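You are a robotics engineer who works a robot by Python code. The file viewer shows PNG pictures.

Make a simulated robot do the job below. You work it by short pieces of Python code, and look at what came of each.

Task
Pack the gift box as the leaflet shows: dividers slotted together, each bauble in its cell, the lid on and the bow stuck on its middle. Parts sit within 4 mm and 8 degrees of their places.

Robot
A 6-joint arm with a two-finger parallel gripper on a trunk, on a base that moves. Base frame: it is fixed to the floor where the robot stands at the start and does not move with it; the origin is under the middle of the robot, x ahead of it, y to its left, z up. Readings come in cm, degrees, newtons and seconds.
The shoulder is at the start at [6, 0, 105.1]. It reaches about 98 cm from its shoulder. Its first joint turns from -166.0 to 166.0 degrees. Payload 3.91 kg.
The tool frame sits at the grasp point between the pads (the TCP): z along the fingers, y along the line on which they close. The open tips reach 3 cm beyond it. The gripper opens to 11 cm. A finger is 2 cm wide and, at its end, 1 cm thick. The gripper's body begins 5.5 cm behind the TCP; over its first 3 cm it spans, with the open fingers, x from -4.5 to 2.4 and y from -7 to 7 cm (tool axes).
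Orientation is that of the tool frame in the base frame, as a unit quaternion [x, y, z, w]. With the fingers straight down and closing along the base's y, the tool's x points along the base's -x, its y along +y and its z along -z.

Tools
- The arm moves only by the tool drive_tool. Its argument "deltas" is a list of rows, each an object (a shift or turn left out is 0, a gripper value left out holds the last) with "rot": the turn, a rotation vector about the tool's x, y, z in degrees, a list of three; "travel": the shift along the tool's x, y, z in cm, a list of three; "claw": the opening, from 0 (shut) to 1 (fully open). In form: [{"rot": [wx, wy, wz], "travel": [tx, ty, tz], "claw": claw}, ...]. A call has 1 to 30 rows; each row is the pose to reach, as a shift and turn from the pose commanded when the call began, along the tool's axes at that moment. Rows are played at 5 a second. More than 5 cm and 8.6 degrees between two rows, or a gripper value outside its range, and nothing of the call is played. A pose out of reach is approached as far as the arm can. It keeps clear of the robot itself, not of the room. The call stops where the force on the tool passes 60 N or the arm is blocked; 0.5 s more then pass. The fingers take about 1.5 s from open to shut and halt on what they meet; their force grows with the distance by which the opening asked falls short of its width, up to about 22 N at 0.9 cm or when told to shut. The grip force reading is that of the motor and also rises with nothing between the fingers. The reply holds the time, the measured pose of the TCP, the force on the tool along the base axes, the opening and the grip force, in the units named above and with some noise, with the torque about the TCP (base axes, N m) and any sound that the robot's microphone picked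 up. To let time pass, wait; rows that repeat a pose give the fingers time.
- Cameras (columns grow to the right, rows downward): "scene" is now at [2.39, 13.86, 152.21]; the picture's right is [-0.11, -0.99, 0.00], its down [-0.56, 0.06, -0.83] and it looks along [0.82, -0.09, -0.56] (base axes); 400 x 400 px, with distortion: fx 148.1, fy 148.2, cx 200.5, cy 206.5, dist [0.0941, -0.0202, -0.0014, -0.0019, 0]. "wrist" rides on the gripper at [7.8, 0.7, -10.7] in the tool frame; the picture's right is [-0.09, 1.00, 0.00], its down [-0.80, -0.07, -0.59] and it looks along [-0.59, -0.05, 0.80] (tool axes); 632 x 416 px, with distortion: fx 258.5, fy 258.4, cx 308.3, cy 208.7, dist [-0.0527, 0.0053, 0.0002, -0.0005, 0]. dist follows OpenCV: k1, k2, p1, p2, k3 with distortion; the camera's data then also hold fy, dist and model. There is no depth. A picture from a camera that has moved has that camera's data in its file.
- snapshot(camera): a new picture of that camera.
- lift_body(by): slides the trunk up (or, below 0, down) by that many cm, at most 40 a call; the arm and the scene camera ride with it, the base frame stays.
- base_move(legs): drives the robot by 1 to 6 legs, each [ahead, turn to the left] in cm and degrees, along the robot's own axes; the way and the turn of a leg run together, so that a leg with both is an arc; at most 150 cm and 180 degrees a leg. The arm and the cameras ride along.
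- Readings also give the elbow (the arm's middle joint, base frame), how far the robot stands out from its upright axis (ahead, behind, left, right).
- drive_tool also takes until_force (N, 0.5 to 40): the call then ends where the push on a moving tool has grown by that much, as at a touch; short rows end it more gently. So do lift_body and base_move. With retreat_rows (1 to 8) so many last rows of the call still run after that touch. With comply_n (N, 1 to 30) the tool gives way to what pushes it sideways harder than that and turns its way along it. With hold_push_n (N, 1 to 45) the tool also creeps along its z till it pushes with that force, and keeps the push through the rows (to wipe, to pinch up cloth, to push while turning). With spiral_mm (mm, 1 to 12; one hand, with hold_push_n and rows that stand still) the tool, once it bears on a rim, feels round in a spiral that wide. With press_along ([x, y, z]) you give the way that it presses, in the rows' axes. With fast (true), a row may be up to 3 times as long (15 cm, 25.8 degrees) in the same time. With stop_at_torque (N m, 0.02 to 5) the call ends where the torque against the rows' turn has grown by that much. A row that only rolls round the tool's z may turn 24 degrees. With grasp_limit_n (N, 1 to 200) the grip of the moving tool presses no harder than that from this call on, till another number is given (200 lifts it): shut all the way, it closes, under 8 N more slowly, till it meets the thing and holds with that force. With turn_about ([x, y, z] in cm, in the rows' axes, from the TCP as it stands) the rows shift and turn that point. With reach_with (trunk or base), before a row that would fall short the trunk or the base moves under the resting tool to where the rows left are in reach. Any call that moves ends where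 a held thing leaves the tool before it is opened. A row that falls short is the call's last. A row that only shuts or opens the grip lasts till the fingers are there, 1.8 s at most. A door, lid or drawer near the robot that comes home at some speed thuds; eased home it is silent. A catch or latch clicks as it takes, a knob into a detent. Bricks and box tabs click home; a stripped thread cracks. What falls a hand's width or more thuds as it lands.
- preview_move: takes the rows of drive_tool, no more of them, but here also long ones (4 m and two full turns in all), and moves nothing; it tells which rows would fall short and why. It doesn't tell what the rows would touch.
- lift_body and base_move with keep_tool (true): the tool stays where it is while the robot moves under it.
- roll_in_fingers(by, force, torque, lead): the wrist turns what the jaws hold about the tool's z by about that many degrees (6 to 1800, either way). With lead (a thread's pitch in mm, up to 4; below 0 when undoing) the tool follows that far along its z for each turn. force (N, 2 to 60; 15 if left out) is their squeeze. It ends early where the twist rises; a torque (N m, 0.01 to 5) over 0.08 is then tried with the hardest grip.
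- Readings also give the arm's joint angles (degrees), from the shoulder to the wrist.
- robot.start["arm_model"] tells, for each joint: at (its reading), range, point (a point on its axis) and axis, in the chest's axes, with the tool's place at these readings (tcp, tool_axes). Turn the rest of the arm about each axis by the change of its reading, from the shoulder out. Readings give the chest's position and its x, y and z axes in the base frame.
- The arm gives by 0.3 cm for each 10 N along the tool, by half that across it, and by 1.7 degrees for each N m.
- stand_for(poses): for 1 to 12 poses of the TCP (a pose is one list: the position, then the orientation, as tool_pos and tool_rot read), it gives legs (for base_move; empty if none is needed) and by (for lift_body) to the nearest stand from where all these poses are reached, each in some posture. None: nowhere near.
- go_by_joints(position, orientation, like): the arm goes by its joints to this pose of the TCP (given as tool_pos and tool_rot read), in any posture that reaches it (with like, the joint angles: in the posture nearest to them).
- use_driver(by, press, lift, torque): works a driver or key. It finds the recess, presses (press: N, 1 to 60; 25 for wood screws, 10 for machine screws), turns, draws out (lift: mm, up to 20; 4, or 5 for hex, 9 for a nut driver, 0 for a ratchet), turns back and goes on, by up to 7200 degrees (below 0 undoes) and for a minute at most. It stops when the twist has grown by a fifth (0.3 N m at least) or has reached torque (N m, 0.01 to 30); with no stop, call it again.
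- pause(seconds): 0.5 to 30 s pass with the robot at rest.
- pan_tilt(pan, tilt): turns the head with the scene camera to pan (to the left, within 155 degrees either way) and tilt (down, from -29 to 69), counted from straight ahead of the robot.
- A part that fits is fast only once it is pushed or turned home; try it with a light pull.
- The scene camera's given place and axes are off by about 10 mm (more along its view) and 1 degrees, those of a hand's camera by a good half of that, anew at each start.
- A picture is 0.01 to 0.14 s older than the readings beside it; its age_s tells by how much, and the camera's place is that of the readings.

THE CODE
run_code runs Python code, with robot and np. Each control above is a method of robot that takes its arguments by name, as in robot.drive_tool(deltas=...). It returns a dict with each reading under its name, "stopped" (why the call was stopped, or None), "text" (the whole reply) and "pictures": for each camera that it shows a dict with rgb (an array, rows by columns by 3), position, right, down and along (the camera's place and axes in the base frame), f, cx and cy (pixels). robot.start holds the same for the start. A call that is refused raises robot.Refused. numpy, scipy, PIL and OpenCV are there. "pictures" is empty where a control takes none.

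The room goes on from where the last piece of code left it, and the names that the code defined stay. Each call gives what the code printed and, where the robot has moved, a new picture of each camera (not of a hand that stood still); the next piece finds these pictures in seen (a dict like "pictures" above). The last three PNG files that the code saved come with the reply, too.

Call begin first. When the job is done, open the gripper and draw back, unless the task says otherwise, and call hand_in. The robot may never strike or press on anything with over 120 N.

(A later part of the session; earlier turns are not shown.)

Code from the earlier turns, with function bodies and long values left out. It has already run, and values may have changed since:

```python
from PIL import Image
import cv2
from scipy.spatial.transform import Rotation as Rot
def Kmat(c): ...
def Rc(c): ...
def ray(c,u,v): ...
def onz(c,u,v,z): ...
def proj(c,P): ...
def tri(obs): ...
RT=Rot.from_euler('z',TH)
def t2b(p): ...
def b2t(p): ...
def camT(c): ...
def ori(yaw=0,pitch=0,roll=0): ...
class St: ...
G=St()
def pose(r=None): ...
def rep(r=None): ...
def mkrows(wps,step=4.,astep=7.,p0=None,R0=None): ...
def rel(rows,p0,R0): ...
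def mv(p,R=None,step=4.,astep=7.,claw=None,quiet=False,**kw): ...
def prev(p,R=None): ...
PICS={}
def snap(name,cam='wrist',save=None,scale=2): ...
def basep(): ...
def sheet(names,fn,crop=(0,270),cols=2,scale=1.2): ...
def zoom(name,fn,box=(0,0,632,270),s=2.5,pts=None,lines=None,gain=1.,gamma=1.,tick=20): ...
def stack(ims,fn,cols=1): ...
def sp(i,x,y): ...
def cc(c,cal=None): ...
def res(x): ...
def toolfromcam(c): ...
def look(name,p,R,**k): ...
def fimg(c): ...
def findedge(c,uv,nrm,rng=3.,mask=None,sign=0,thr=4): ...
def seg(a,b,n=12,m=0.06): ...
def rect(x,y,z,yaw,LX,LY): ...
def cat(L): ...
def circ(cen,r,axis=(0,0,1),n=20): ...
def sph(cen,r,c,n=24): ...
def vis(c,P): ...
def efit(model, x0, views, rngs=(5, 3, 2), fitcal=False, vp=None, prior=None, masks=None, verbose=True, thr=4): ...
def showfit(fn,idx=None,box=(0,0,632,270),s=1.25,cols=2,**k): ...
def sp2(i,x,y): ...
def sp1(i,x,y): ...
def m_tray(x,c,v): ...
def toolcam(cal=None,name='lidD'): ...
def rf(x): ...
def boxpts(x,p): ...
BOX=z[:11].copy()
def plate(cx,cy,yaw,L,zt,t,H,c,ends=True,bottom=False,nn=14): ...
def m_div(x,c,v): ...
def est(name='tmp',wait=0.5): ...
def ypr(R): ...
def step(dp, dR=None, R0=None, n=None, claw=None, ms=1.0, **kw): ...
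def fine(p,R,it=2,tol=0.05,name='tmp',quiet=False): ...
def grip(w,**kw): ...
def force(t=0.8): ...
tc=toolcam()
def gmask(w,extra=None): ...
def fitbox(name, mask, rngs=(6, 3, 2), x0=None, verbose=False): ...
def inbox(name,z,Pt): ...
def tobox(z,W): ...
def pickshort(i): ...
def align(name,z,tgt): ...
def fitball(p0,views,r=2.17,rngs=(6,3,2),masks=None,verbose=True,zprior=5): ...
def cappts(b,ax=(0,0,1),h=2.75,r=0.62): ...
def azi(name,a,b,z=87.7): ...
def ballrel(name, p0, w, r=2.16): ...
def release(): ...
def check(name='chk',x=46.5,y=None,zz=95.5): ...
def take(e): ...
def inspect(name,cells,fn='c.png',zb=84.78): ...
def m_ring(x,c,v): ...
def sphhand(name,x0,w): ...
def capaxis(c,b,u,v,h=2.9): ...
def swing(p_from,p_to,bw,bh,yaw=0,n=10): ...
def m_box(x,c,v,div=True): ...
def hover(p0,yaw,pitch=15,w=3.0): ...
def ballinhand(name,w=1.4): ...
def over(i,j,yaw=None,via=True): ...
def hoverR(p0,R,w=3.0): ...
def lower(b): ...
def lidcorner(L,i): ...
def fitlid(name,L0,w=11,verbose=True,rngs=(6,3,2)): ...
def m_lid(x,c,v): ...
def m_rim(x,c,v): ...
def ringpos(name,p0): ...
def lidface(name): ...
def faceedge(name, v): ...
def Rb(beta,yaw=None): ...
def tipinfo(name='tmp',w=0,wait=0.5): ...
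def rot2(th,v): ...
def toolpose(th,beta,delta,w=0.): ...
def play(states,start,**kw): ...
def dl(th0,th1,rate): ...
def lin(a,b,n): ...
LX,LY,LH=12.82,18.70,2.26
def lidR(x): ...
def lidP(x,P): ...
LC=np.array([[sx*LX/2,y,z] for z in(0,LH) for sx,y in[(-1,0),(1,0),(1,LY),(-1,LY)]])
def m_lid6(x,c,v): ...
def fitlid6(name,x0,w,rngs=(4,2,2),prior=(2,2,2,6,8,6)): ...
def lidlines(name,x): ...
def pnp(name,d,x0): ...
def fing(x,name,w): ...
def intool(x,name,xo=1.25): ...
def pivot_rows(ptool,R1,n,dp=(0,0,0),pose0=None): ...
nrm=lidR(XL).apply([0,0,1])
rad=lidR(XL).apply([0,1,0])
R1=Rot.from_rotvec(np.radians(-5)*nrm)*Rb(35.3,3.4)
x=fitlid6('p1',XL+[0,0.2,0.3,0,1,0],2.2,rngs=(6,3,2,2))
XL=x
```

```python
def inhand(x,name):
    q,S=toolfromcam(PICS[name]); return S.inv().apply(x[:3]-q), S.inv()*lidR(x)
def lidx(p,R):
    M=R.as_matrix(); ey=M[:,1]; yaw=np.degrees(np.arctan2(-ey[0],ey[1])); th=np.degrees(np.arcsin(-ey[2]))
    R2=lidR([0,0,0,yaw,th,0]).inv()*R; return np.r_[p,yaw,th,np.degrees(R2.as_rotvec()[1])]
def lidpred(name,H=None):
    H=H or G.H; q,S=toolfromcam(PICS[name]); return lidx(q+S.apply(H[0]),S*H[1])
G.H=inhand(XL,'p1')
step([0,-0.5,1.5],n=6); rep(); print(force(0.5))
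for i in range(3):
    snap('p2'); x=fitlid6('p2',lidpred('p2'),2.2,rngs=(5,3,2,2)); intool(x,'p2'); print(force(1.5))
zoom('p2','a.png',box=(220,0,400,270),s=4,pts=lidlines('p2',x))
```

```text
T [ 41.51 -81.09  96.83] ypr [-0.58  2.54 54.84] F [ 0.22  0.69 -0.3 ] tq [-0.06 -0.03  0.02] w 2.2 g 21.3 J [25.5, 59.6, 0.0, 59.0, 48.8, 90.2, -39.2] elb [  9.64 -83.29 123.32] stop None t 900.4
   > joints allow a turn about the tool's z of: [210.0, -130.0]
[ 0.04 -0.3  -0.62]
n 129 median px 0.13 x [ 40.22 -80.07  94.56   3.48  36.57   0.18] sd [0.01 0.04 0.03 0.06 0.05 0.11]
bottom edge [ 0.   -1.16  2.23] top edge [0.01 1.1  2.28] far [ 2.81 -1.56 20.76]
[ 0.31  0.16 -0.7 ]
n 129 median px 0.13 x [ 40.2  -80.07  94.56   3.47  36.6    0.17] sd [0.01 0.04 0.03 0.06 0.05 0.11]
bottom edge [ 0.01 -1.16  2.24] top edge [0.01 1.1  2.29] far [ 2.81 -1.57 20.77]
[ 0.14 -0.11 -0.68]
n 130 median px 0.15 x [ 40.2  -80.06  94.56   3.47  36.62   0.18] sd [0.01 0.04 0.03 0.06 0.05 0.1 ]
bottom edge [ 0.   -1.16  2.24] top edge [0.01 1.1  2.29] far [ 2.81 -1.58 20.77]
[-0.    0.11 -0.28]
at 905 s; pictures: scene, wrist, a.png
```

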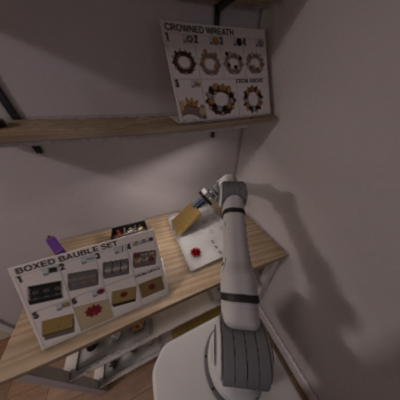

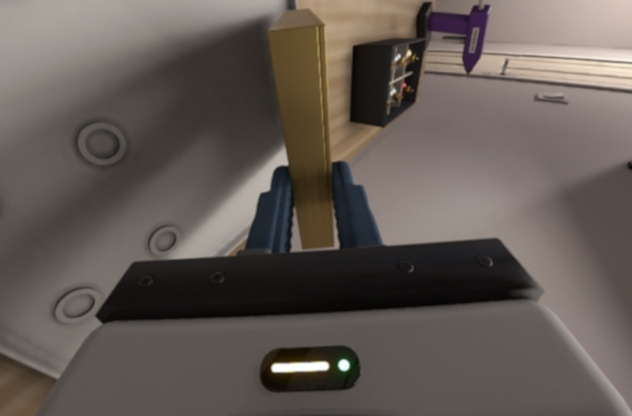

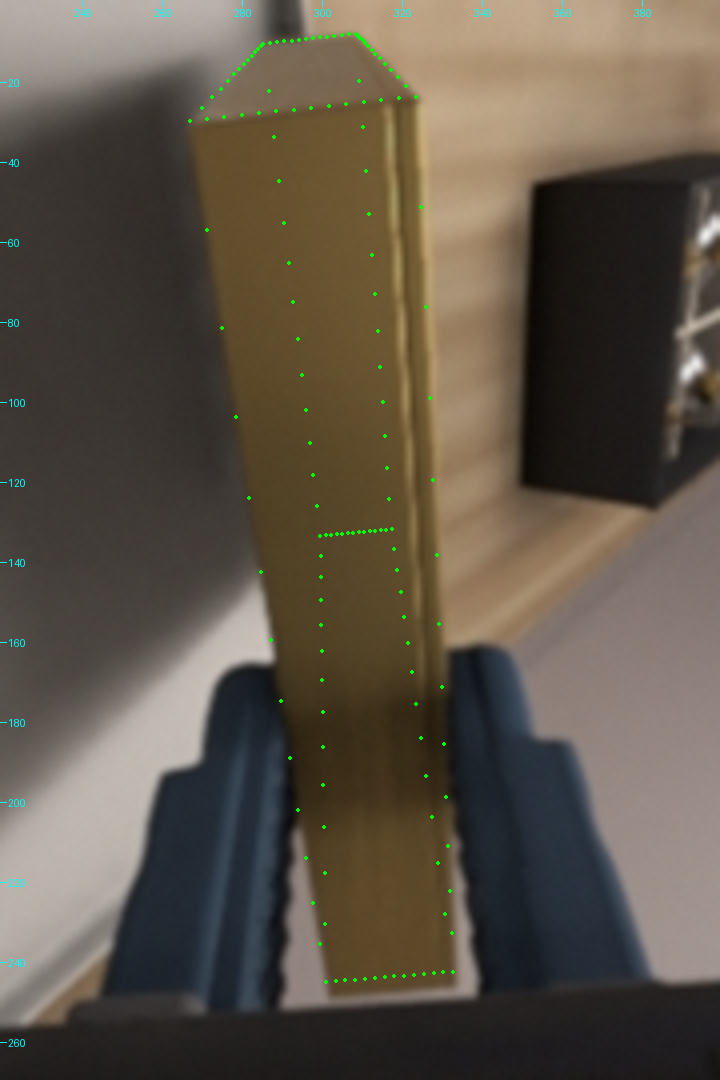

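```python
def gmask2(w):
    m=np.ones((416,632),np.uint8)
    cv2.fillPoly(m,[np.array([(0,416),(90,300),(108,258),(135,260),(500,237),(520,234),(546,290),(632,400),(632,416)])],0)
    m=cv2.erode(m,np.ones((2,2),np.uint8),borderValue=0); f=np.ones_like(m)
    for s in(-1,1):
        P=[[x,s*(w/2+y),z] for x in(-1.05,1.05) for y,z in[(0,3.05),(1.05,3.05),(1.6,0.3),(0,-5.5),(2.0,-5.5)]]
        cv2.fillConvexPoly(f,cv2.convexHull(proj(tc,P).astype(np.int32)),0)
    return m&cv2.erode(f,np.ones((7,7),np.uint8))
def setLH(h):
    global LH,LC
    LH=h; LC=np.array([[sx*LX/2,y,z] for z in(0,LH) for sx,y in[(-1,0),(1,0),(1,LY),(-1,LY)]])
def m_lid7(x,c,v):
    setLH(x[6]); return m_lid6(x[:6],c,v)
for n,x0,w in [('p2',x,2.2),('o8',np.array([40.46,-79.84,92.9,3.4,35.33,-0.14]),3.02),('o6',np.array([40.31,-79.65,92.88,3.55,34.59,0.12]),3.02),('o5',np.array([40.35,-79.07,93.96,3.68,37.55,-0.12]),3.02)]:
    z=efit(m_lid7,np.r_[x0,2.26],[n],rngs=(4,2,2),masks={n:gmask2(w)}); intool(z[:6],n)
setLH(2.26)
print(BOX)
```

```text
n 139 median px 0.14 x [ 40.19 -80.34  94.81   3.44  36.62   0.15   2.19] sd [0.01 0.02 0.02 0.06 0.05 0.09 0.01]
bottom edge [ 0.   -1.11  1.87] top edge [0.01 1.08 1.92] far [ 2.8  -1.53 20.4 ]
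n 153 median px 0.14 x [ 40.45 -79.97  93.02   3.38  35.37  -0.14   2.23] sd [0.01 0.02 0.02 0.08 0.06 0.08 0.01]
bottom edge [ 0.02 -1.46  1.92] top edge [0.03 0.77 1.91] far [ 2.79 -1.4  20.45]
n 175 median px 0.17 x [ 40.31 -79.75  92.91   3.56  34.52   0.19   2.26] sd [0.01 0.02 0.01 0.07 0.04 0.08 0.01]
bottom edge [-0.02 -1.37  2.08] top edge [0.01 0.72 2.94] far [ 1.83 -8.48 19.32]
n 152 median px 0.11 x [ 40.35 -79.09  93.96   3.68  37.54  -0.12   2.26] sd [0.01 0.02 0.01 0.08 0.04 0.09 0.01]
bottom edge [-0.02 -0.36  2.42] top edge [0.04 1.68 3.39] far [ 1.82 -8.4  19.26]
[ 43.69 -39.35  -1.05  88.39  11.94  17.74  82.74   5.82   5.81   1.4    0.95]
at 905 s; pictures: none, as the robot has not moved
```

```python
setLH(2.22)
def fitlid6(name,x0,w,rngs=(4,2,2),prior=(2,2,2,6,8,6),verbose=True):
    return efit(m_lid6,np.array(x0,float),[name],rngs=rngs,masks={name:gmask2(w)},prior=np.array(prior,float),verbose=verbose)[:6]
XL=fitlid6('p2',[40.19,-80.34,94.81,3.44,36.62,0.15],2.2); G.H=inhand(XL,'p2'); print(G.H[0],np.degrees(G.H[1].as_rotvec()))
def toolfor(x,H=None):
    H=H or G.H; S=lidR(x)*H[1].inv(); return np.array(x[:3])-S.apply(H[0]),S
xa=[41,-79.5,96,1.5,11,0]; xb=[43.3,-66,96,-1.1,11,0]
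for xx in (xa,xb,[43.5,-48.5,90,-1.1,11,0],[43.5,-48.7,86.3,-1.1,11,0]):
    p,R=toolfor(xx); print(p,ypr(R)); prev(p,R)
mv(*toolfor(xa),step=1.5,astep=3); snap('c0')
x=fitlid6('c0',lidpred('c0'),2.2); intool(x,'c0')
```

```text
n 141 median px 0.18 x [ 40.2  -80.33  94.79   3.46  36.63   0.11] sd [0.01 0.02 0.01 0.06 0.05 0.09]
[ 1.24 -1.12  1.79] [  -5.35 -123.5  -126.29]
[ 42.13 -81.14  97.42] [-3.21  0.72 80.31]
every row is in reach
[ 44.35 -67.69  97.42] [-5.81  0.72 80.31]
every row is in reach
[ 44.55 -50.19  91.42] [-5.81  0.72 80.31]
every row is in reach
[ 44.55 -50.39  87.72] [-5.81  0.72 80.31]
every row is in reach
T [ 42.04 -81.21  97.43] ypr [-3.14  1.14 80.27] F [ 0.56 -0.97 -1.  ] tq [-0.11 -0.01  0.01] w 2.2 g 21.2 J [28.0, 69.3, 0.0, 51.5, 68.5, 105.4, -37.1] elb [ 10.85 -85.78 116.5 ] stop None t 907.5
   > joints allow a turn about the tool's z of: [210.0, -130.0]
n 129 median px 0.16 x [ 41.   -79.7   95.94   1.91  10.45  -0.41] sd [0.01 0.05 0.01 0.07 0.06 0.08]
bottom edge [-0.04 -1.11  1.84] top edge [-0.03  1.11  1.87] far [ 2.88 -1.36 20.35]
at 908 s; pictures: scene, wrist
```

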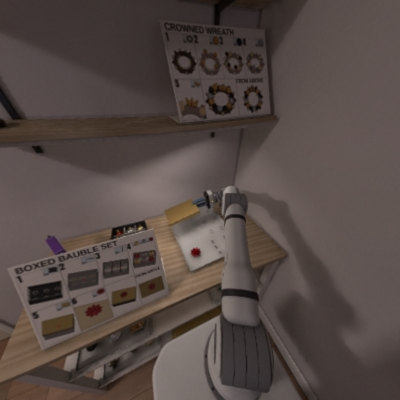

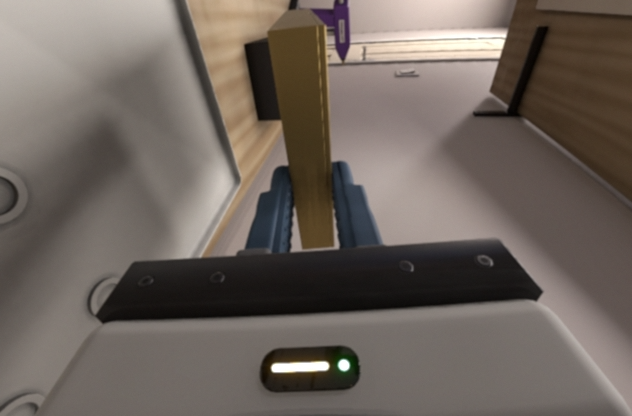

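```python
mv(*toolfor(xb),step=1.5,astep=3); est('c1',0.6)
x=fitlid6('c1',lidpred('c1'),2.2); intool(x,'c1')
mv(*toolfor([43.5,-56,96,-1.1,11,0]),step=1.5,astep=3); est('c2',0.6)
x=fitlid6('c2',lidpred('c2'),2.2); intool(x,'c2')
BC=lambda b: boxpts(b,np.array([[sx*b[4]/2,sy*b[5]/2,z] for z in(82.03,b[3]) for sx,sy in[(-1,-1),(1,-1),(1,1),(-1,1)]]))
def boxlines(name,b):
    c=cc(name); C=BC(b); E=[(i,(i+1)%4) for i in range(4)]+[(4+i,4+(i+1)%4) for i in range(4)]+[(i,4+i) for i in range(4)]
    return np.concatenate([proj(c,seg(C[a],C[b_],12,0)[0]) for a,b_ in E])
zoom('p2','a.png',box=(330,20,450,140),s=8,pts=boxlines('p2',BOX),tick=10)
zoom('c2','b.png',box=(100,0,350,250),s=4,pts=boxlines('c2',BOX),gamma=0.7)
```

```text
T [ 44.45 -67.61  97.34] ypr [-5.6   0.7  80.04] F [ 0.06 -0.28 -0.2 ] tq [-0.04  0.01 -0.02] w 2.2 g 21.0 J [17.2, 62.9, 0.0, 65.6, 75.2, 92.4, -40.6] elb [ 12.32 -78.62 120.71] stop None t 910.0
   > joints allow a turn about the tool's z of: [210.0, -130.0]
n 116 median px 0.18 x [ 43.36 -65.86  95.86  -0.91  11.14  -0.14] sd [0.01 0.03 0.01 0.06 0.08 0.09]
bottom edge [-0.02 -1.12  1.88] top edge [-0.01  1.1   1.92] far [ 2.81 -1.49 20.4 ]
T [ 44.46 -57.75  97.46] ypr [-5.71  0.39 80.45] F [-0.11 -0.53 -0.5 ] tq [-0.06  0.   -0.02] w 2.2 g 21.2 J [9.1, 59.8, 0.0, 72.3, 80.9, 85.9, -42.4] elb [ 12.75 -73.34 122.93] stop None t 912.5
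   > joints allow a turn about the tool's z of: [210.0, -130.0]
n 121 median px 0.14 x [ 43.43 -56.11  96.    -0.51  10.11   0.25] sd [0.01 0.02 0.01 0.07 0.06 0.08]
bottom edge [-0.02 -1.12  1.86] top edge [-0.01  1.1   1.88] far [ 2.93 -1.28 20.37]
at 913 s; pictures: scene, wrist, a.png, b.png
```

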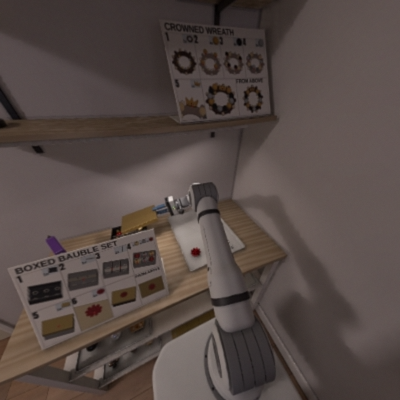

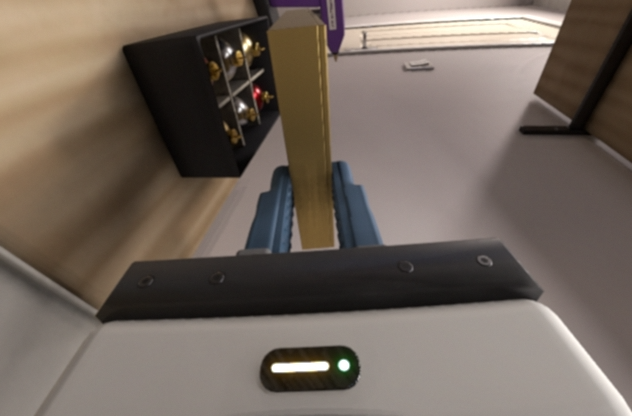

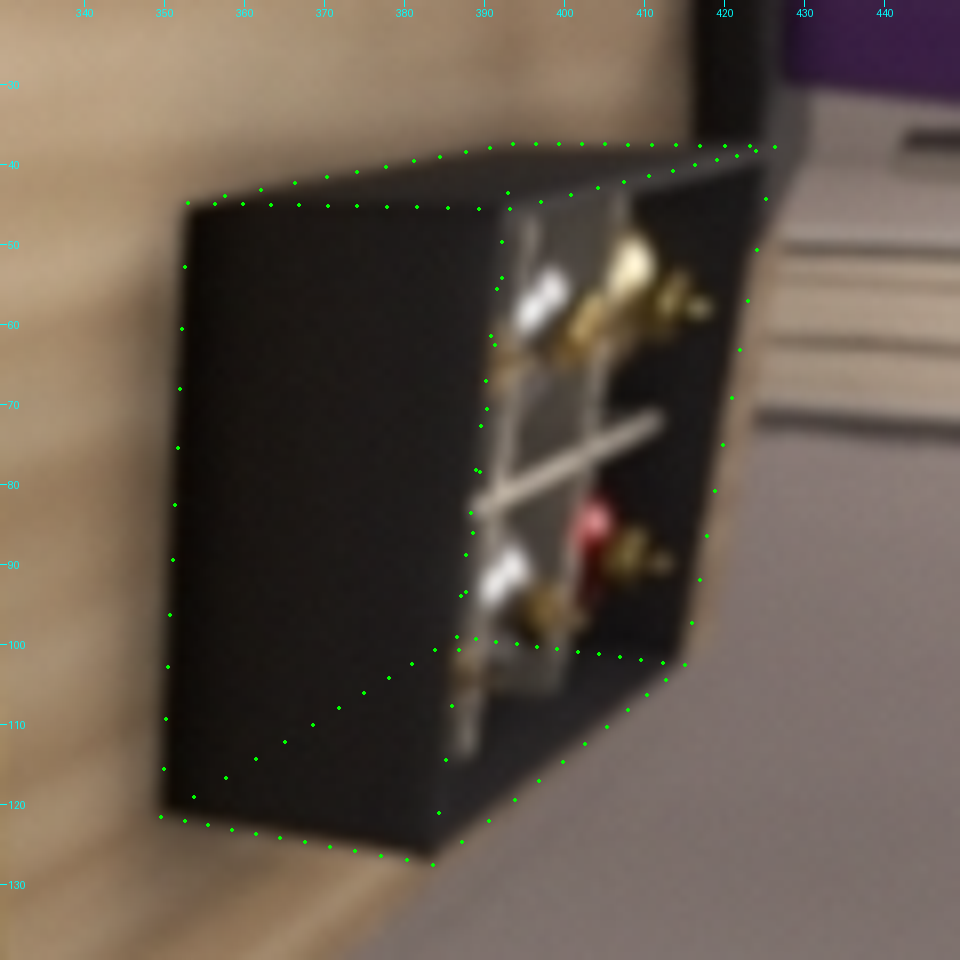

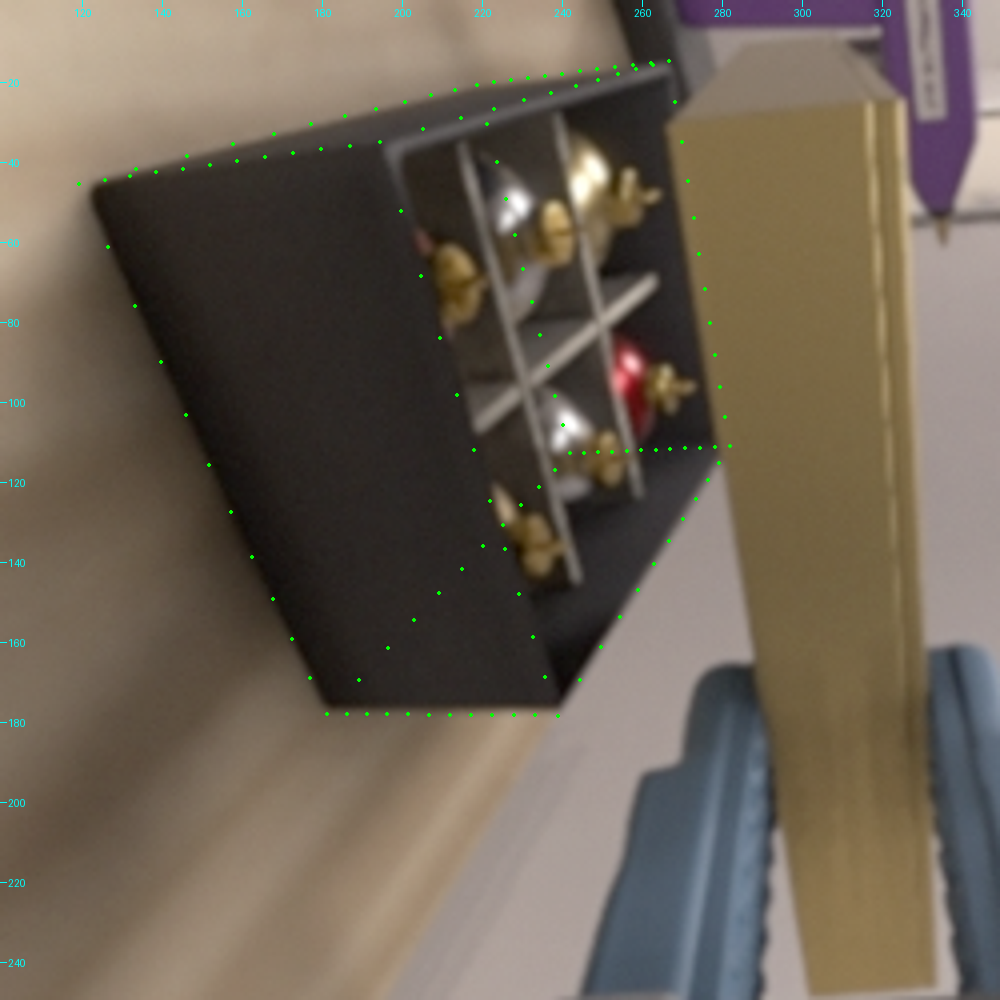

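```python
ims=[zoom(n,None,box=(260,0,335,45),s=8,tick=10) for n in('p2','c0','c1','c2')]
W,Hh=ims[0].size; im=Image.new('RGB',(2*W,2*Hh))
for i,a in enumerate(ims): im.paste(a,((i%2)*W,(i//2)*Hh))
im.save('a.png')
BH=6.36
BCL=np.array([[sx*11.94/2,y,z] for z in(-BH,0) for sx,y in[(-1,0),(1,0),(1,17.74),(-1,17.74)]])
def m_box6(x,c,v):
    C=lidP(x,BCL); cl=lidR(x).inv().apply(c['position']-x[:3])
    f=dict(near=-cl[1],px=cl[0]-5.97,far=cl[1]-17.74,mx=-5.97-cl[0],top=cl[2],bot=-BH-cl[2]); sides=['near','px','far','mx']
    L=[];sg=[]
    def add(a,b,n,m,f1,f2):
        L.append(seg(a,b,n,m)); sg.extend([0 if (f[f1]>0)!=(f[f2]>0) else 9]*n)
    for i in range(4):
        j=(i+1)%4
        add(C[i],C[j],30,.03,sides[i],'bot'); add(C[4+i],C[4+j],30,.03,sides[i],'top'); add(C[i],C[4+i],20,.06,sides[i],sides[i-1])
    return (*cat(L),np.array(sg))
B0=np.r_[boxpts(BOX,[0,-8.87,88.39]),BOX[2],0,0]
def lidmask(name,xl,w):
    m=gmask2(w); k=np.ones_like(m); cv2.fillConvexPoly(k,cv2.convexHull(lidlines(name,xl).astype(np.int32)),0)
    return m&cv2.erode(k,np.ones((7,7),np.uint8))
def fitbox6(name,xl,w,b0=None,rngs=(6,3,2),prior=(1,1,0.3,1,0.3,0.3),verbose=True):
    return efit(m_box6,B0 if b0 is None else b0,[name],rngs=rngs,masks={name:lidmask(name,xl,w)},prior=np.array(prior,float),verbose=verbose)[:6]
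def box6lines(name,x):
    c=cc(name); C=lidP(x,BCL); E=[(i,(i+1)%4) for i in range(4)]+[(4+i,4+(i+1)%4) for i in range(4)]+[(i,4+i) for i in range(4)]
    return np.concatenate([proj(c,seg(C[a],C[b],12,0)[0]) for a,b in E])
print(B0)
for n in('p2','c1','c2'): b=fitbox6(n,lidpred(n),2.2)
zoom('c2','b.png',box=(100,0,350,250),s=4,pts=box6lines('c2',b),gamma=0.7)
```

```text
[ 43.53 -48.22  88.39  -1.05   0.     0.  ]
n 159 median px 0.1 x [ 43.57 -47.96  88.15  -1.02  -0.18   0.  ] sd [0.04 0.08 0.05 0.13 0.13 0.18]
n 102 median px 0.08 x [ 43.64 -47.77  88.18  -1.1    0.01  -0.29] sd [0.03 0.07 0.04 0.1  0.29 0.2 ]
n 126 median px 0.18 x [ 43.54 -48.05  88.21  -1.25  -0.24  -0.25] sd [0.03 0.03 0.03 0.08 0.2  0.16]
at 913 s; pictures: a.png, b.png
```

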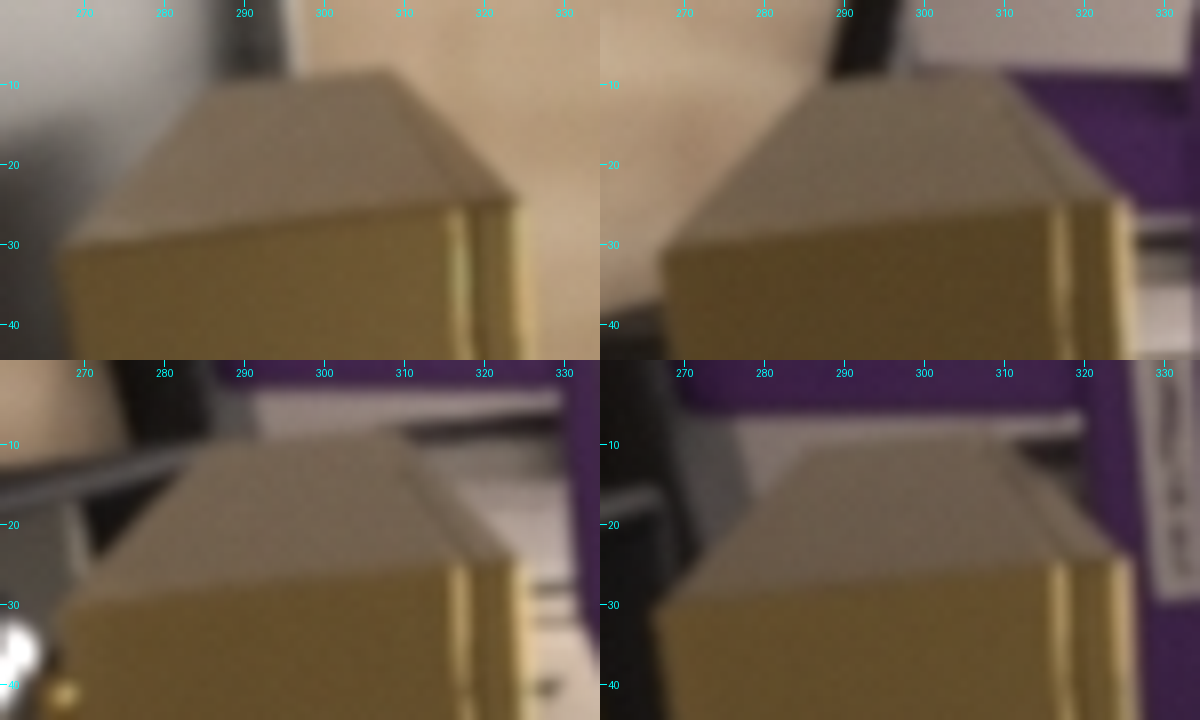

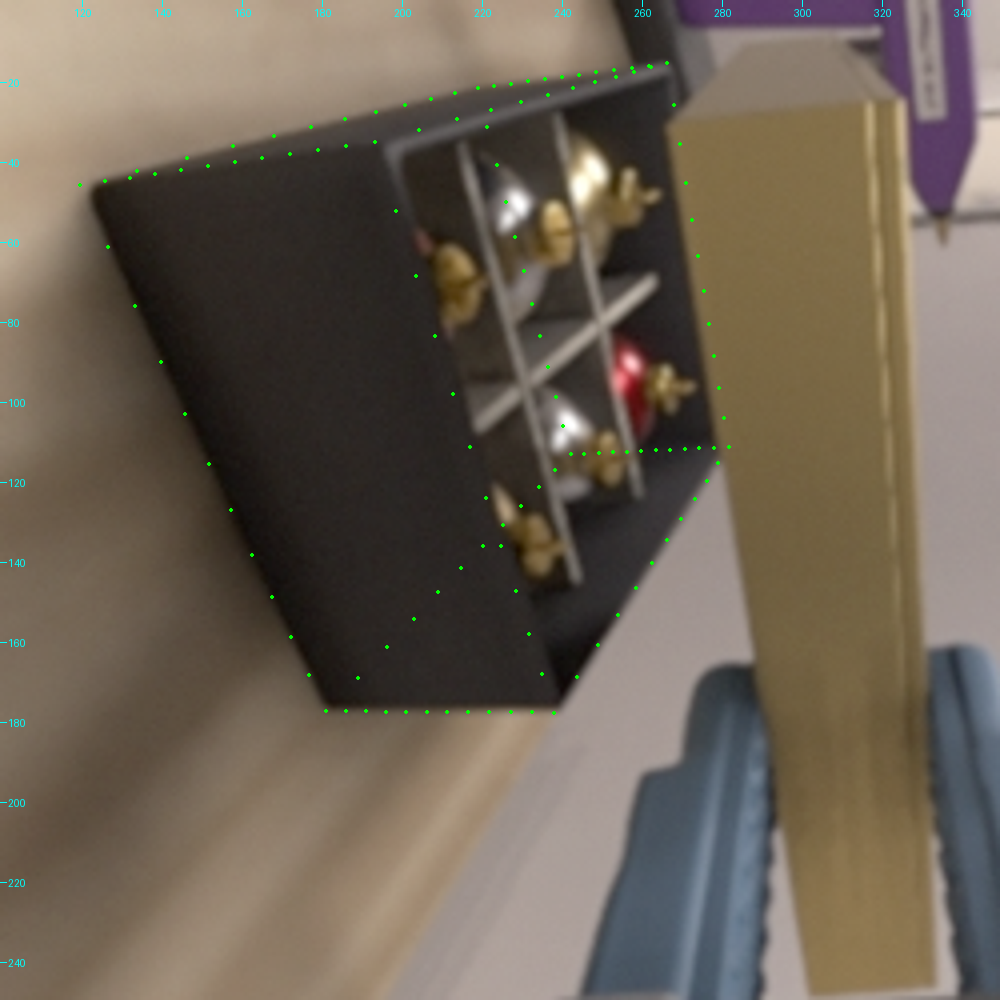

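```python
B0=np.array([43.55,-48.1,88.3,-1.15,0,0])
xh=np.array([43.55,-47.9,93.0,-1.15,11,0])
mv(*toolfor(xh+[0,0,2,0,0,0]),step=1.5,astep=3,quiet=True); mv(*toolfor(xh),step=0.7,quiet=True)
fine(*toolfor(xh),it=2,name='h1')
def relrep(name,w=2.2,xl=None,**kw):
    xl=lidpred(name) if xl is None else xl
    b=fitbox6(name,xl,w,rngs=(4,3,2),**kw)
    r=lidR(b).inv().apply(lidP(xl,LC[:4])-b[:3]); print('lid',xl); print('lid rim corners in box frame (want x=+-6.41, y -0.48..18.22)\n',r); return xl,b
xl,b=relrep('h1')
zoom('h1','b.png',box=(100,0,350,270),s=4,pts=np.r_[box6lines('h1',b),lidlines('h1',xl)],gamma=0.7)
```

```text
fine err [ 0.03 -0.01 -0.  ] [-0.18 -0.09 -0.15]
n 100 median px 0.04 x [ 43.57 -47.93  88.25  -1.15  -0.1    0.02] sd [0.02 0.02 0.03 0.06 0.24 0.15]
lid [ 43.51 -47.86  93.    -0.9   10.82   0.12]
lid rim corners in box frame (want x=+-6.41, y -0.48..18.22)
 [[-6.47  0.05  4.77]
 [ 6.35  0.1   4.74]
 [ 6.27 18.47  1.2 ]
 [-6.55 18.41  1.22]]
at 918 s; pictures: scene, wrist, b.png
```

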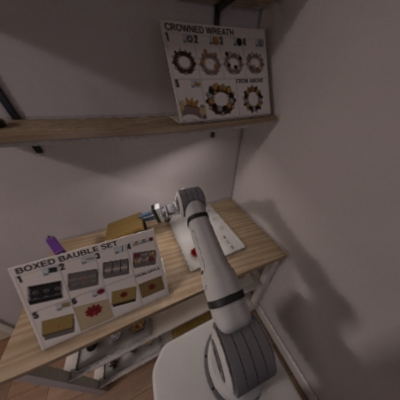

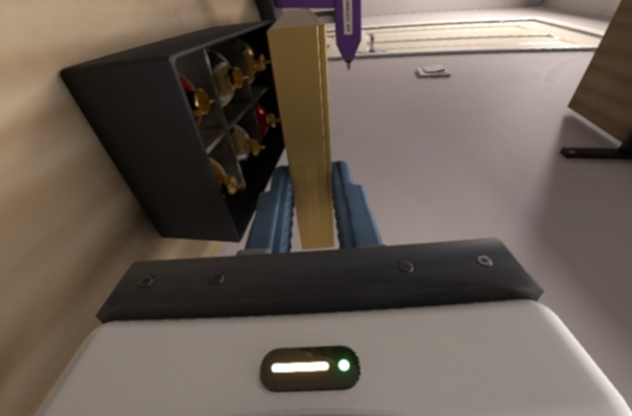

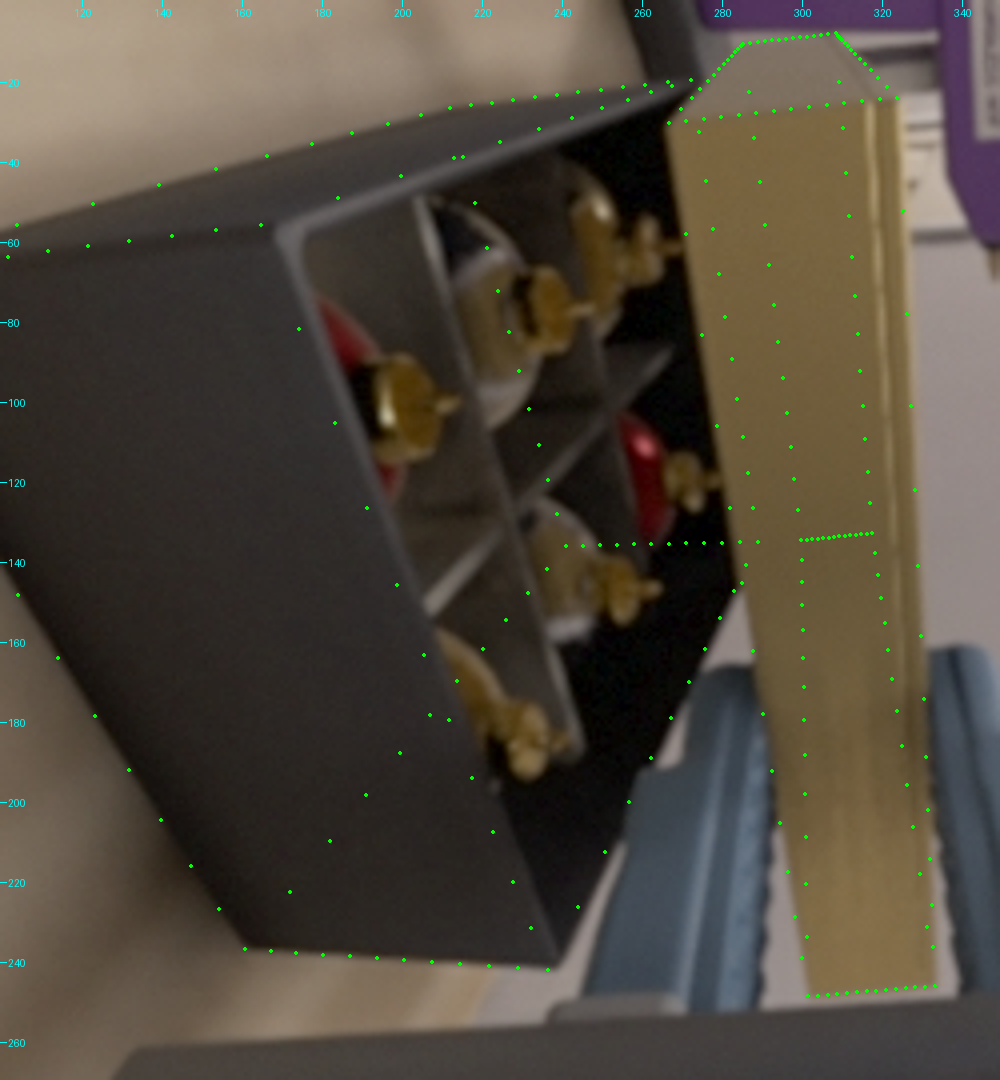

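```python
def m_box7(x,c,v):
    wv=x[6] if len(x)>6 else 0; hv=x[7] if len(x)>7 else 0
    Q=BCL.copy(); Q[:,0]*=1+wv/11.94; Q[:4,2]-=hv
    C=lidP(x[:6],Q); cl=lidR(x).inv().apply(c['position']-x[:3])
    f=dict(near=-cl[1],px=cl[0]-5.97,far=cl[1]-17.74,mx=-5.97-cl[0],top=cl[2],bot=-BH-cl[2]); sides=['near','px','far','mx']
    L=[];sg=[]
    def add(a,b,n,m,f1,f2,s=None):
        L.append(seg(a,b,n,m)); sg.extend([0 if (f[f1]>0)!=(f[f2]>0) else (9 if s is None else s)]*n)
    for i in range(4):
        j=(i+1)%4
        add(C[i],C[j],20,.03,sides[i],'bot'); add(C[4+i],C[4+j],30,.03,sides[i],'top',{0:G.sg0,3:G.sg3}.get(i)); add(C[i],C[4+i],20,.06,sides[i],sides[i-1],0 if i==0 else None)
    return (*cat(L),np.array(sg))
def showfit6(name,fn,box,s=4,gamma=0.7):
    ok,tg,n=G.fit['data'][0]; zoom(name,fn,box=box,s=s,pts=tg,gamma=gamma)
for s_ in(1,-1):
    G.sg0=G.sg3=s_
    z=efit(m_box7,np.r_[b+[0,0.1,0.1,0,0,0],0,0.1],['h1'],rngs=(4,3,2),masks={'h1':lidmask('h1',xl,2.2)},prior=np.array([1,1,0.3,1,0.3,0.3,0.2,0.3]),thr=2)
    showfit6('h1','a.png' if s_==1 else 'b.png',(40,0,320,260),s=3.6)
```

```text
n 118 median px 0.07 x [ 43.52 -47.96  88.62  -1.23   0.02  -0.06  -0.04   0.32] sd [0.09 0.14 0.1  0.04 0.24 0.09 0.15 0.09]
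n 140 median px 0.1 x [ 43.54 -47.95  88.4   -1.21  -0.11   0.04  -0.03   0.12] sd [0.09 0.13 0.1  0.04 0.14 0.08 0.14 0.08]
at 918 s; pictures: a.png, b.png
```

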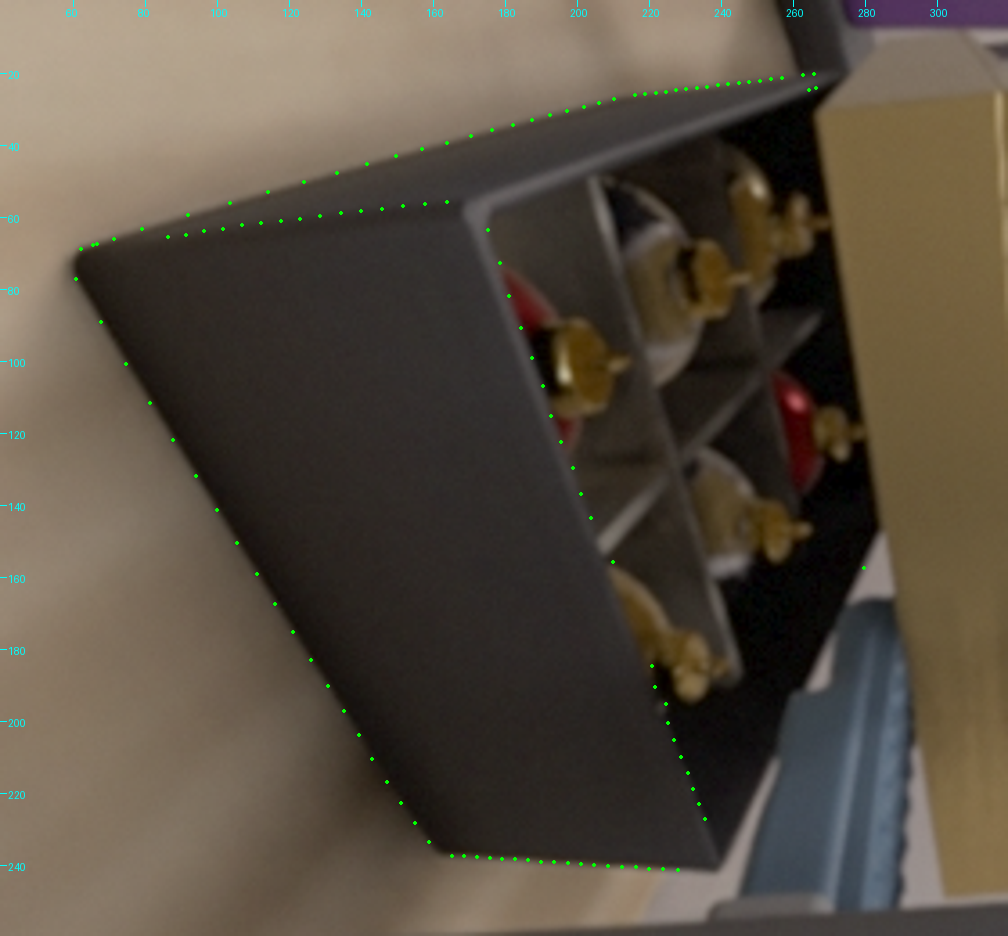

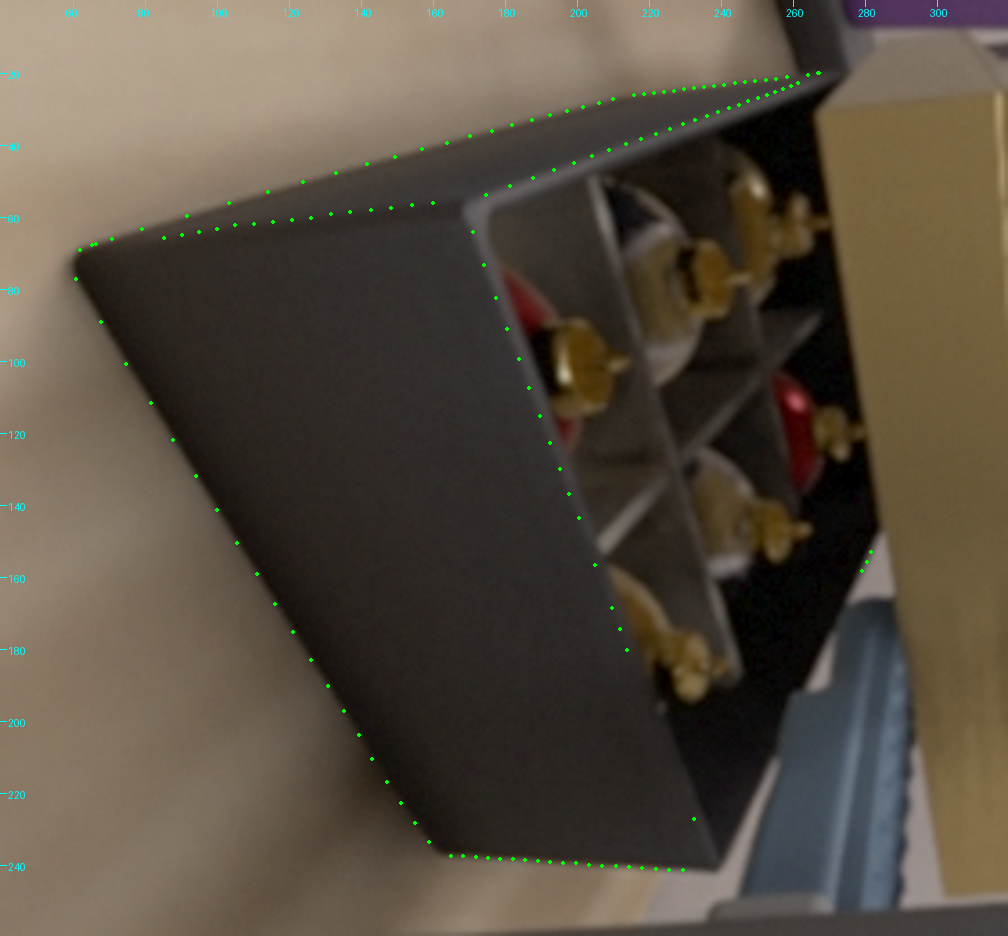

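```python
G.sg0=G.sg3=-1; B0=np.array([43.55,-47.95,88.38,-1.2,0,0])
def fitbox6(name,xl,w,b0=None,rngs=(4,3,2),prior=(1,1,0.3,1,0.3,0.3),verbose=True):
    z=efit(m_box7,np.r_[B0 if b0 is None else b0,0,0.1],[name],rngs=rngs,masks={name:lidmask(name,xl,w)},prior=np.r_[prior,0.03,0.05],verbose=verbose,thr=2); return z[:6]
def relrep(name,w=2.2,xl=None,**kw):
    xl=lidpred(name) if xl is None else xl
    b=fitbox6(name,xl,w,**kw)
    r=lidR(b).inv().apply(lidP(xl,LC[:4])-b[:3]); print('lid',xl); print('lid rim corners in box frame (want x=+-6.41, y -0.48..18.22)\n',r); return xl,b
xh=np.array([43.56,-47.7,92.6,-1.25,11,0])
fine(*toolfor(xh),it=2,name='h2'); xl,b=relrep('h2')
step([0,0,-1.0],ms=0.2,until_force=2.5); rep(); est('h3'); xl,b=relrep('h3')
zoom('h3','b.png',box=(150,0,350,140),s=5,pts=np.r_[box6lines('h3',b),lidlines('h3',xl)],gamma=0.7)
zoom('h3','a.png',box=(240,0,340,50),s=10,gamma=0.7,tick=10)
```

```text
fine err [0.12 0.01 0.  ] [-0.34  0.   -0.26]
n 130 median px 0.12 x [ 43.54 -48.    88.4   -1.26  -0.08   0.12  -0.01   0.12] sd [0.02 0.03 0.02 0.04 0.17 0.08 0.03 0.03]
lid [ 43.44 -47.75  92.59  -0.98  10.62   0.08]
lid rim corners in box frame (want x=+-6.41, y -0.48..18.22)
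 [[-6.52  0.23  4.18]
 [ 6.3   0.29  4.19]
 [ 6.21 18.66  0.72]
 [-6.61 18.6   0.71]]
T [ 44.66 -49.39  93.13] ypr [-5.8   0.79 81.03] F [0.36 0.   2.4 ] tq [ 0.35 -0.07  0.05] w 2.2 g 21.6 J [1.9, 63.7, 0.0, 72.6, 86.8, 80.7, -46.6] elb [ 14.25 -68.56 120.66] stop None t 922.5
   > joints allow a turn about the tool's z of: [210.0, -120.0]
n 116 median px 0.11 x [ 43.52 -48.03  88.37  -1.35  -0.11   0.2   -0.     0.1 ] sd [0.02 0.04 0.02 0.04 0.22 0.09 0.03 0.03]
lid [ 43.39 -47.72  91.58  -1.25  10.35   0.05]
lid rim corners in box frame (want x=+-6.41, y -0.48..18.22)
 [[-6.56  0.31  3.2 ]
 [ 6.26  0.32  3.23]
 [ 6.24 18.71 -0.17]
 [-6.58 18.69 -0.2 ]]
at 923 s; pictures: scene, wrist, b.png, a.png
```

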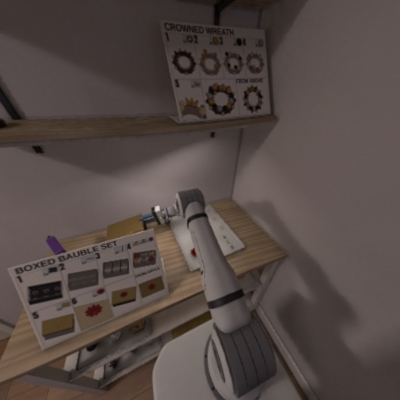

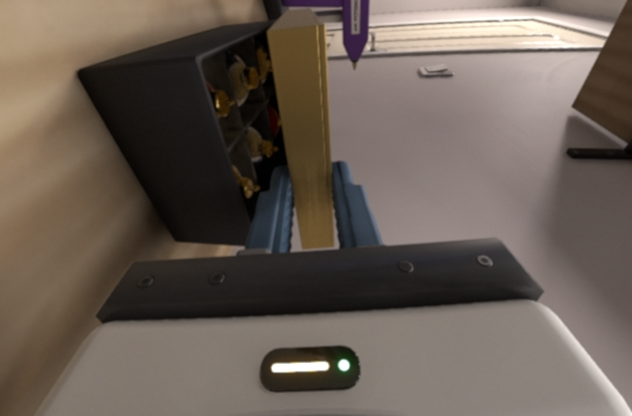

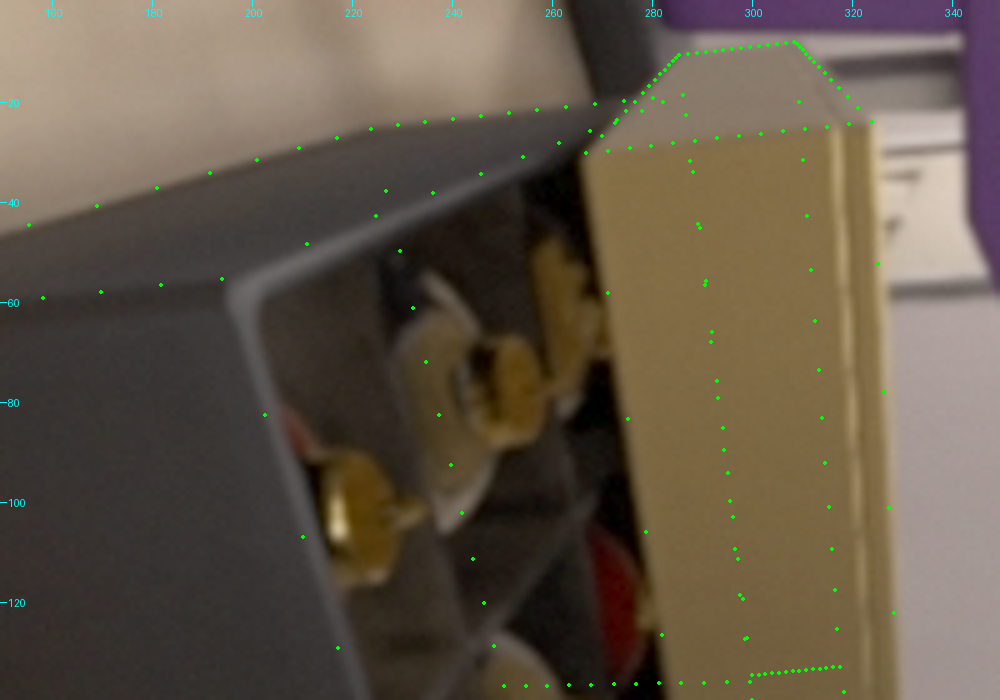

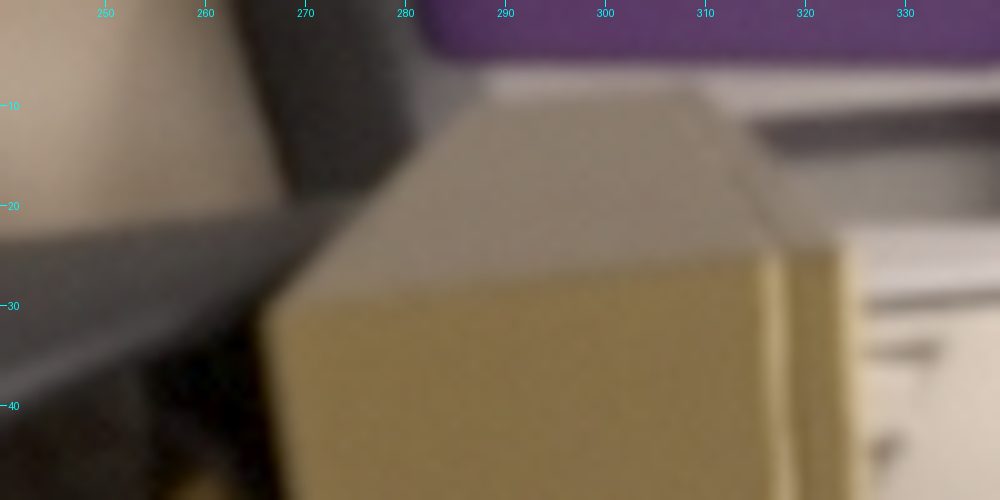

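```python
def ft(t=0.6):
    F=force(t); print('F',F,'tq',RT.inv().apply(G.last['tool_torque']) if 'tool_torque' in G.last else [l for l in G.last['text'].split('\n') if 'torque' in l]); return F
step([0,0,0.55],ms=0.2); step([0.2,0,0],ms=0.1); est('h4'); xl,b=relrep('h4'); rep()
print(G.last['text'])
```

```text
n 126 median px 0.11 x [ 43.48 -47.92  88.46  -1.2    0.     0.04  -0.01   0.12] sd [0.02 0.04 0.03 0.04 0.22 0.08 0.03 0.03]
lid [ 43.58 -47.74  92.18  -0.91  10.97   0.1 ]
lid rim corners in box frame (want x=+-6.41, y -0.48..18.22)
 [[-6.32  0.15  3.72]
 [ 6.5   0.21  3.71]
 [ 6.41 18.57  0.15]
 [-6.41 18.51  0.16]]
T [ 44.65 -49.4   93.62] ypr [-5.7   0.55 80.41] F [ 0.61  0.92 -0.9 ] tq [-0.03  0.01  0.02] w 2.2 g 21.6 J [1.9, 63.1, 0.0, 72.5, 86.1, 80.3, -45.6] elb [ 13.82 -68.61 121.09] stop None t 925.3
   > mean force: [0.59, 0.05, -0.71]
clock: 925.3
tool_pos: [104.73, -15.04, 93.62]
tool_rot: [-0.187, 0.74, 0.627, -0.152]
contact_force: [0.0, 1.1, -0.9]
mean force: [0.59, 0.05, -0.71]
ft_torque: [-0.03, -0.01, 0.02]
width: 2.2
grip_force: 21.6
joint angles: [1.9, 63.1, 0.0, 72.5, 86.1, 80.3, -45.6]
elbow: [89.68, -48.1, 121.09]
trunk travel left (down, up): [-48.6, 12.4]
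robot x, y, heading: [53.49, -71.59, 34.0]
stands out: [78.3, 26.0, 26.3, 26.3]
chest position: [53.27, -71.15, 106.14]
chest axes: [[0.8307, 0.5566, -0.0003], [-0.5566, 0.8307, 0.0], [0.0002, 0.0002, 1.0]]
head pan, tilt: [-21.9, 37.9]
at 925 s; pictures: scene, wrist
```

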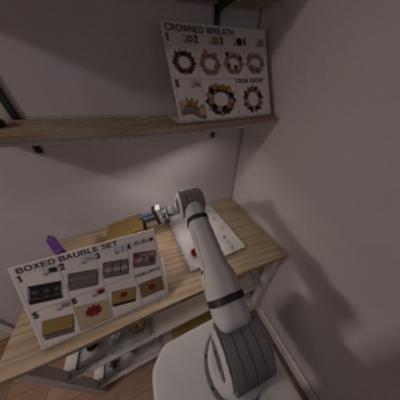

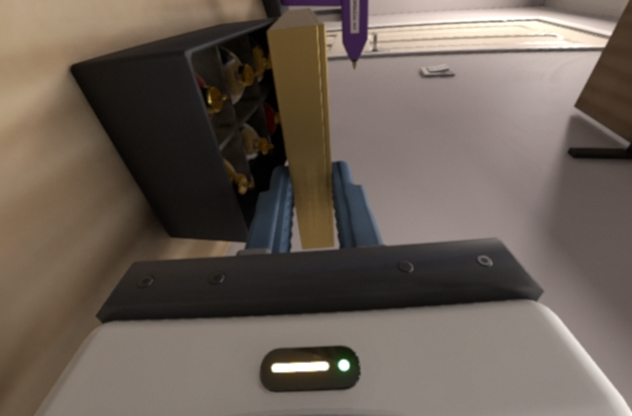

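```python
step([0,0,-0.6],ms=0.15,until_force=2.5); rep(); est('h5'); xl,b=relrep('h5'); rep()
```

```text
T [ 44.85 -49.23  92.9 ] ypr [-5.7   0.55 80.41] F [ 0.03  0.22 -0.5 ] tq [-0.09 -0.01  0.  ] w 2.2 g 21.8 J [1.8, 63.8, 0.0, 72.1, 86.3, 80.2, -45.9] elb [ 14.31 -68.37 120.64] stop None t 926.5
   > joints allow a turn about the tool's z of: [210.0, -120.0]
n 119 median px 0.11 x [ 43.55 -48.02  88.36  -1.39  -0.03   0.08  -0.01   0.12] sd [0.02 0.04 0.02 0.04 0.22 0.08 0.03 0.03]
lid [ 43.69 -47.67  91.44  -1.1   11.03   0.12]
lid rim corners in box frame (want x=+-6.41, y -0.48..18.22)
 [[-6.28  0.32  3.09]
 [ 6.54  0.38  3.08]
 [ 6.45 18.73 -0.51]
 [-6.37 18.67 -0.5 ]]
T [ 44.84 -49.25  92.9 ] ypr [-5.7   0.55 80.41] F [-0.55 -0.11 -0.4 ] tq [-0.1  -0.02 -0.03] w 2.2 g 20.8 J [1.8, 63.8, 0.0, 72.2, 86.3, 80.1, -45.9] elb [ 14.31 -68.37 120.64] stop None t 927.0
   > mean force: [0.08, 0.12, -0.35]
at 927 s; pictures: scene, wrist
```

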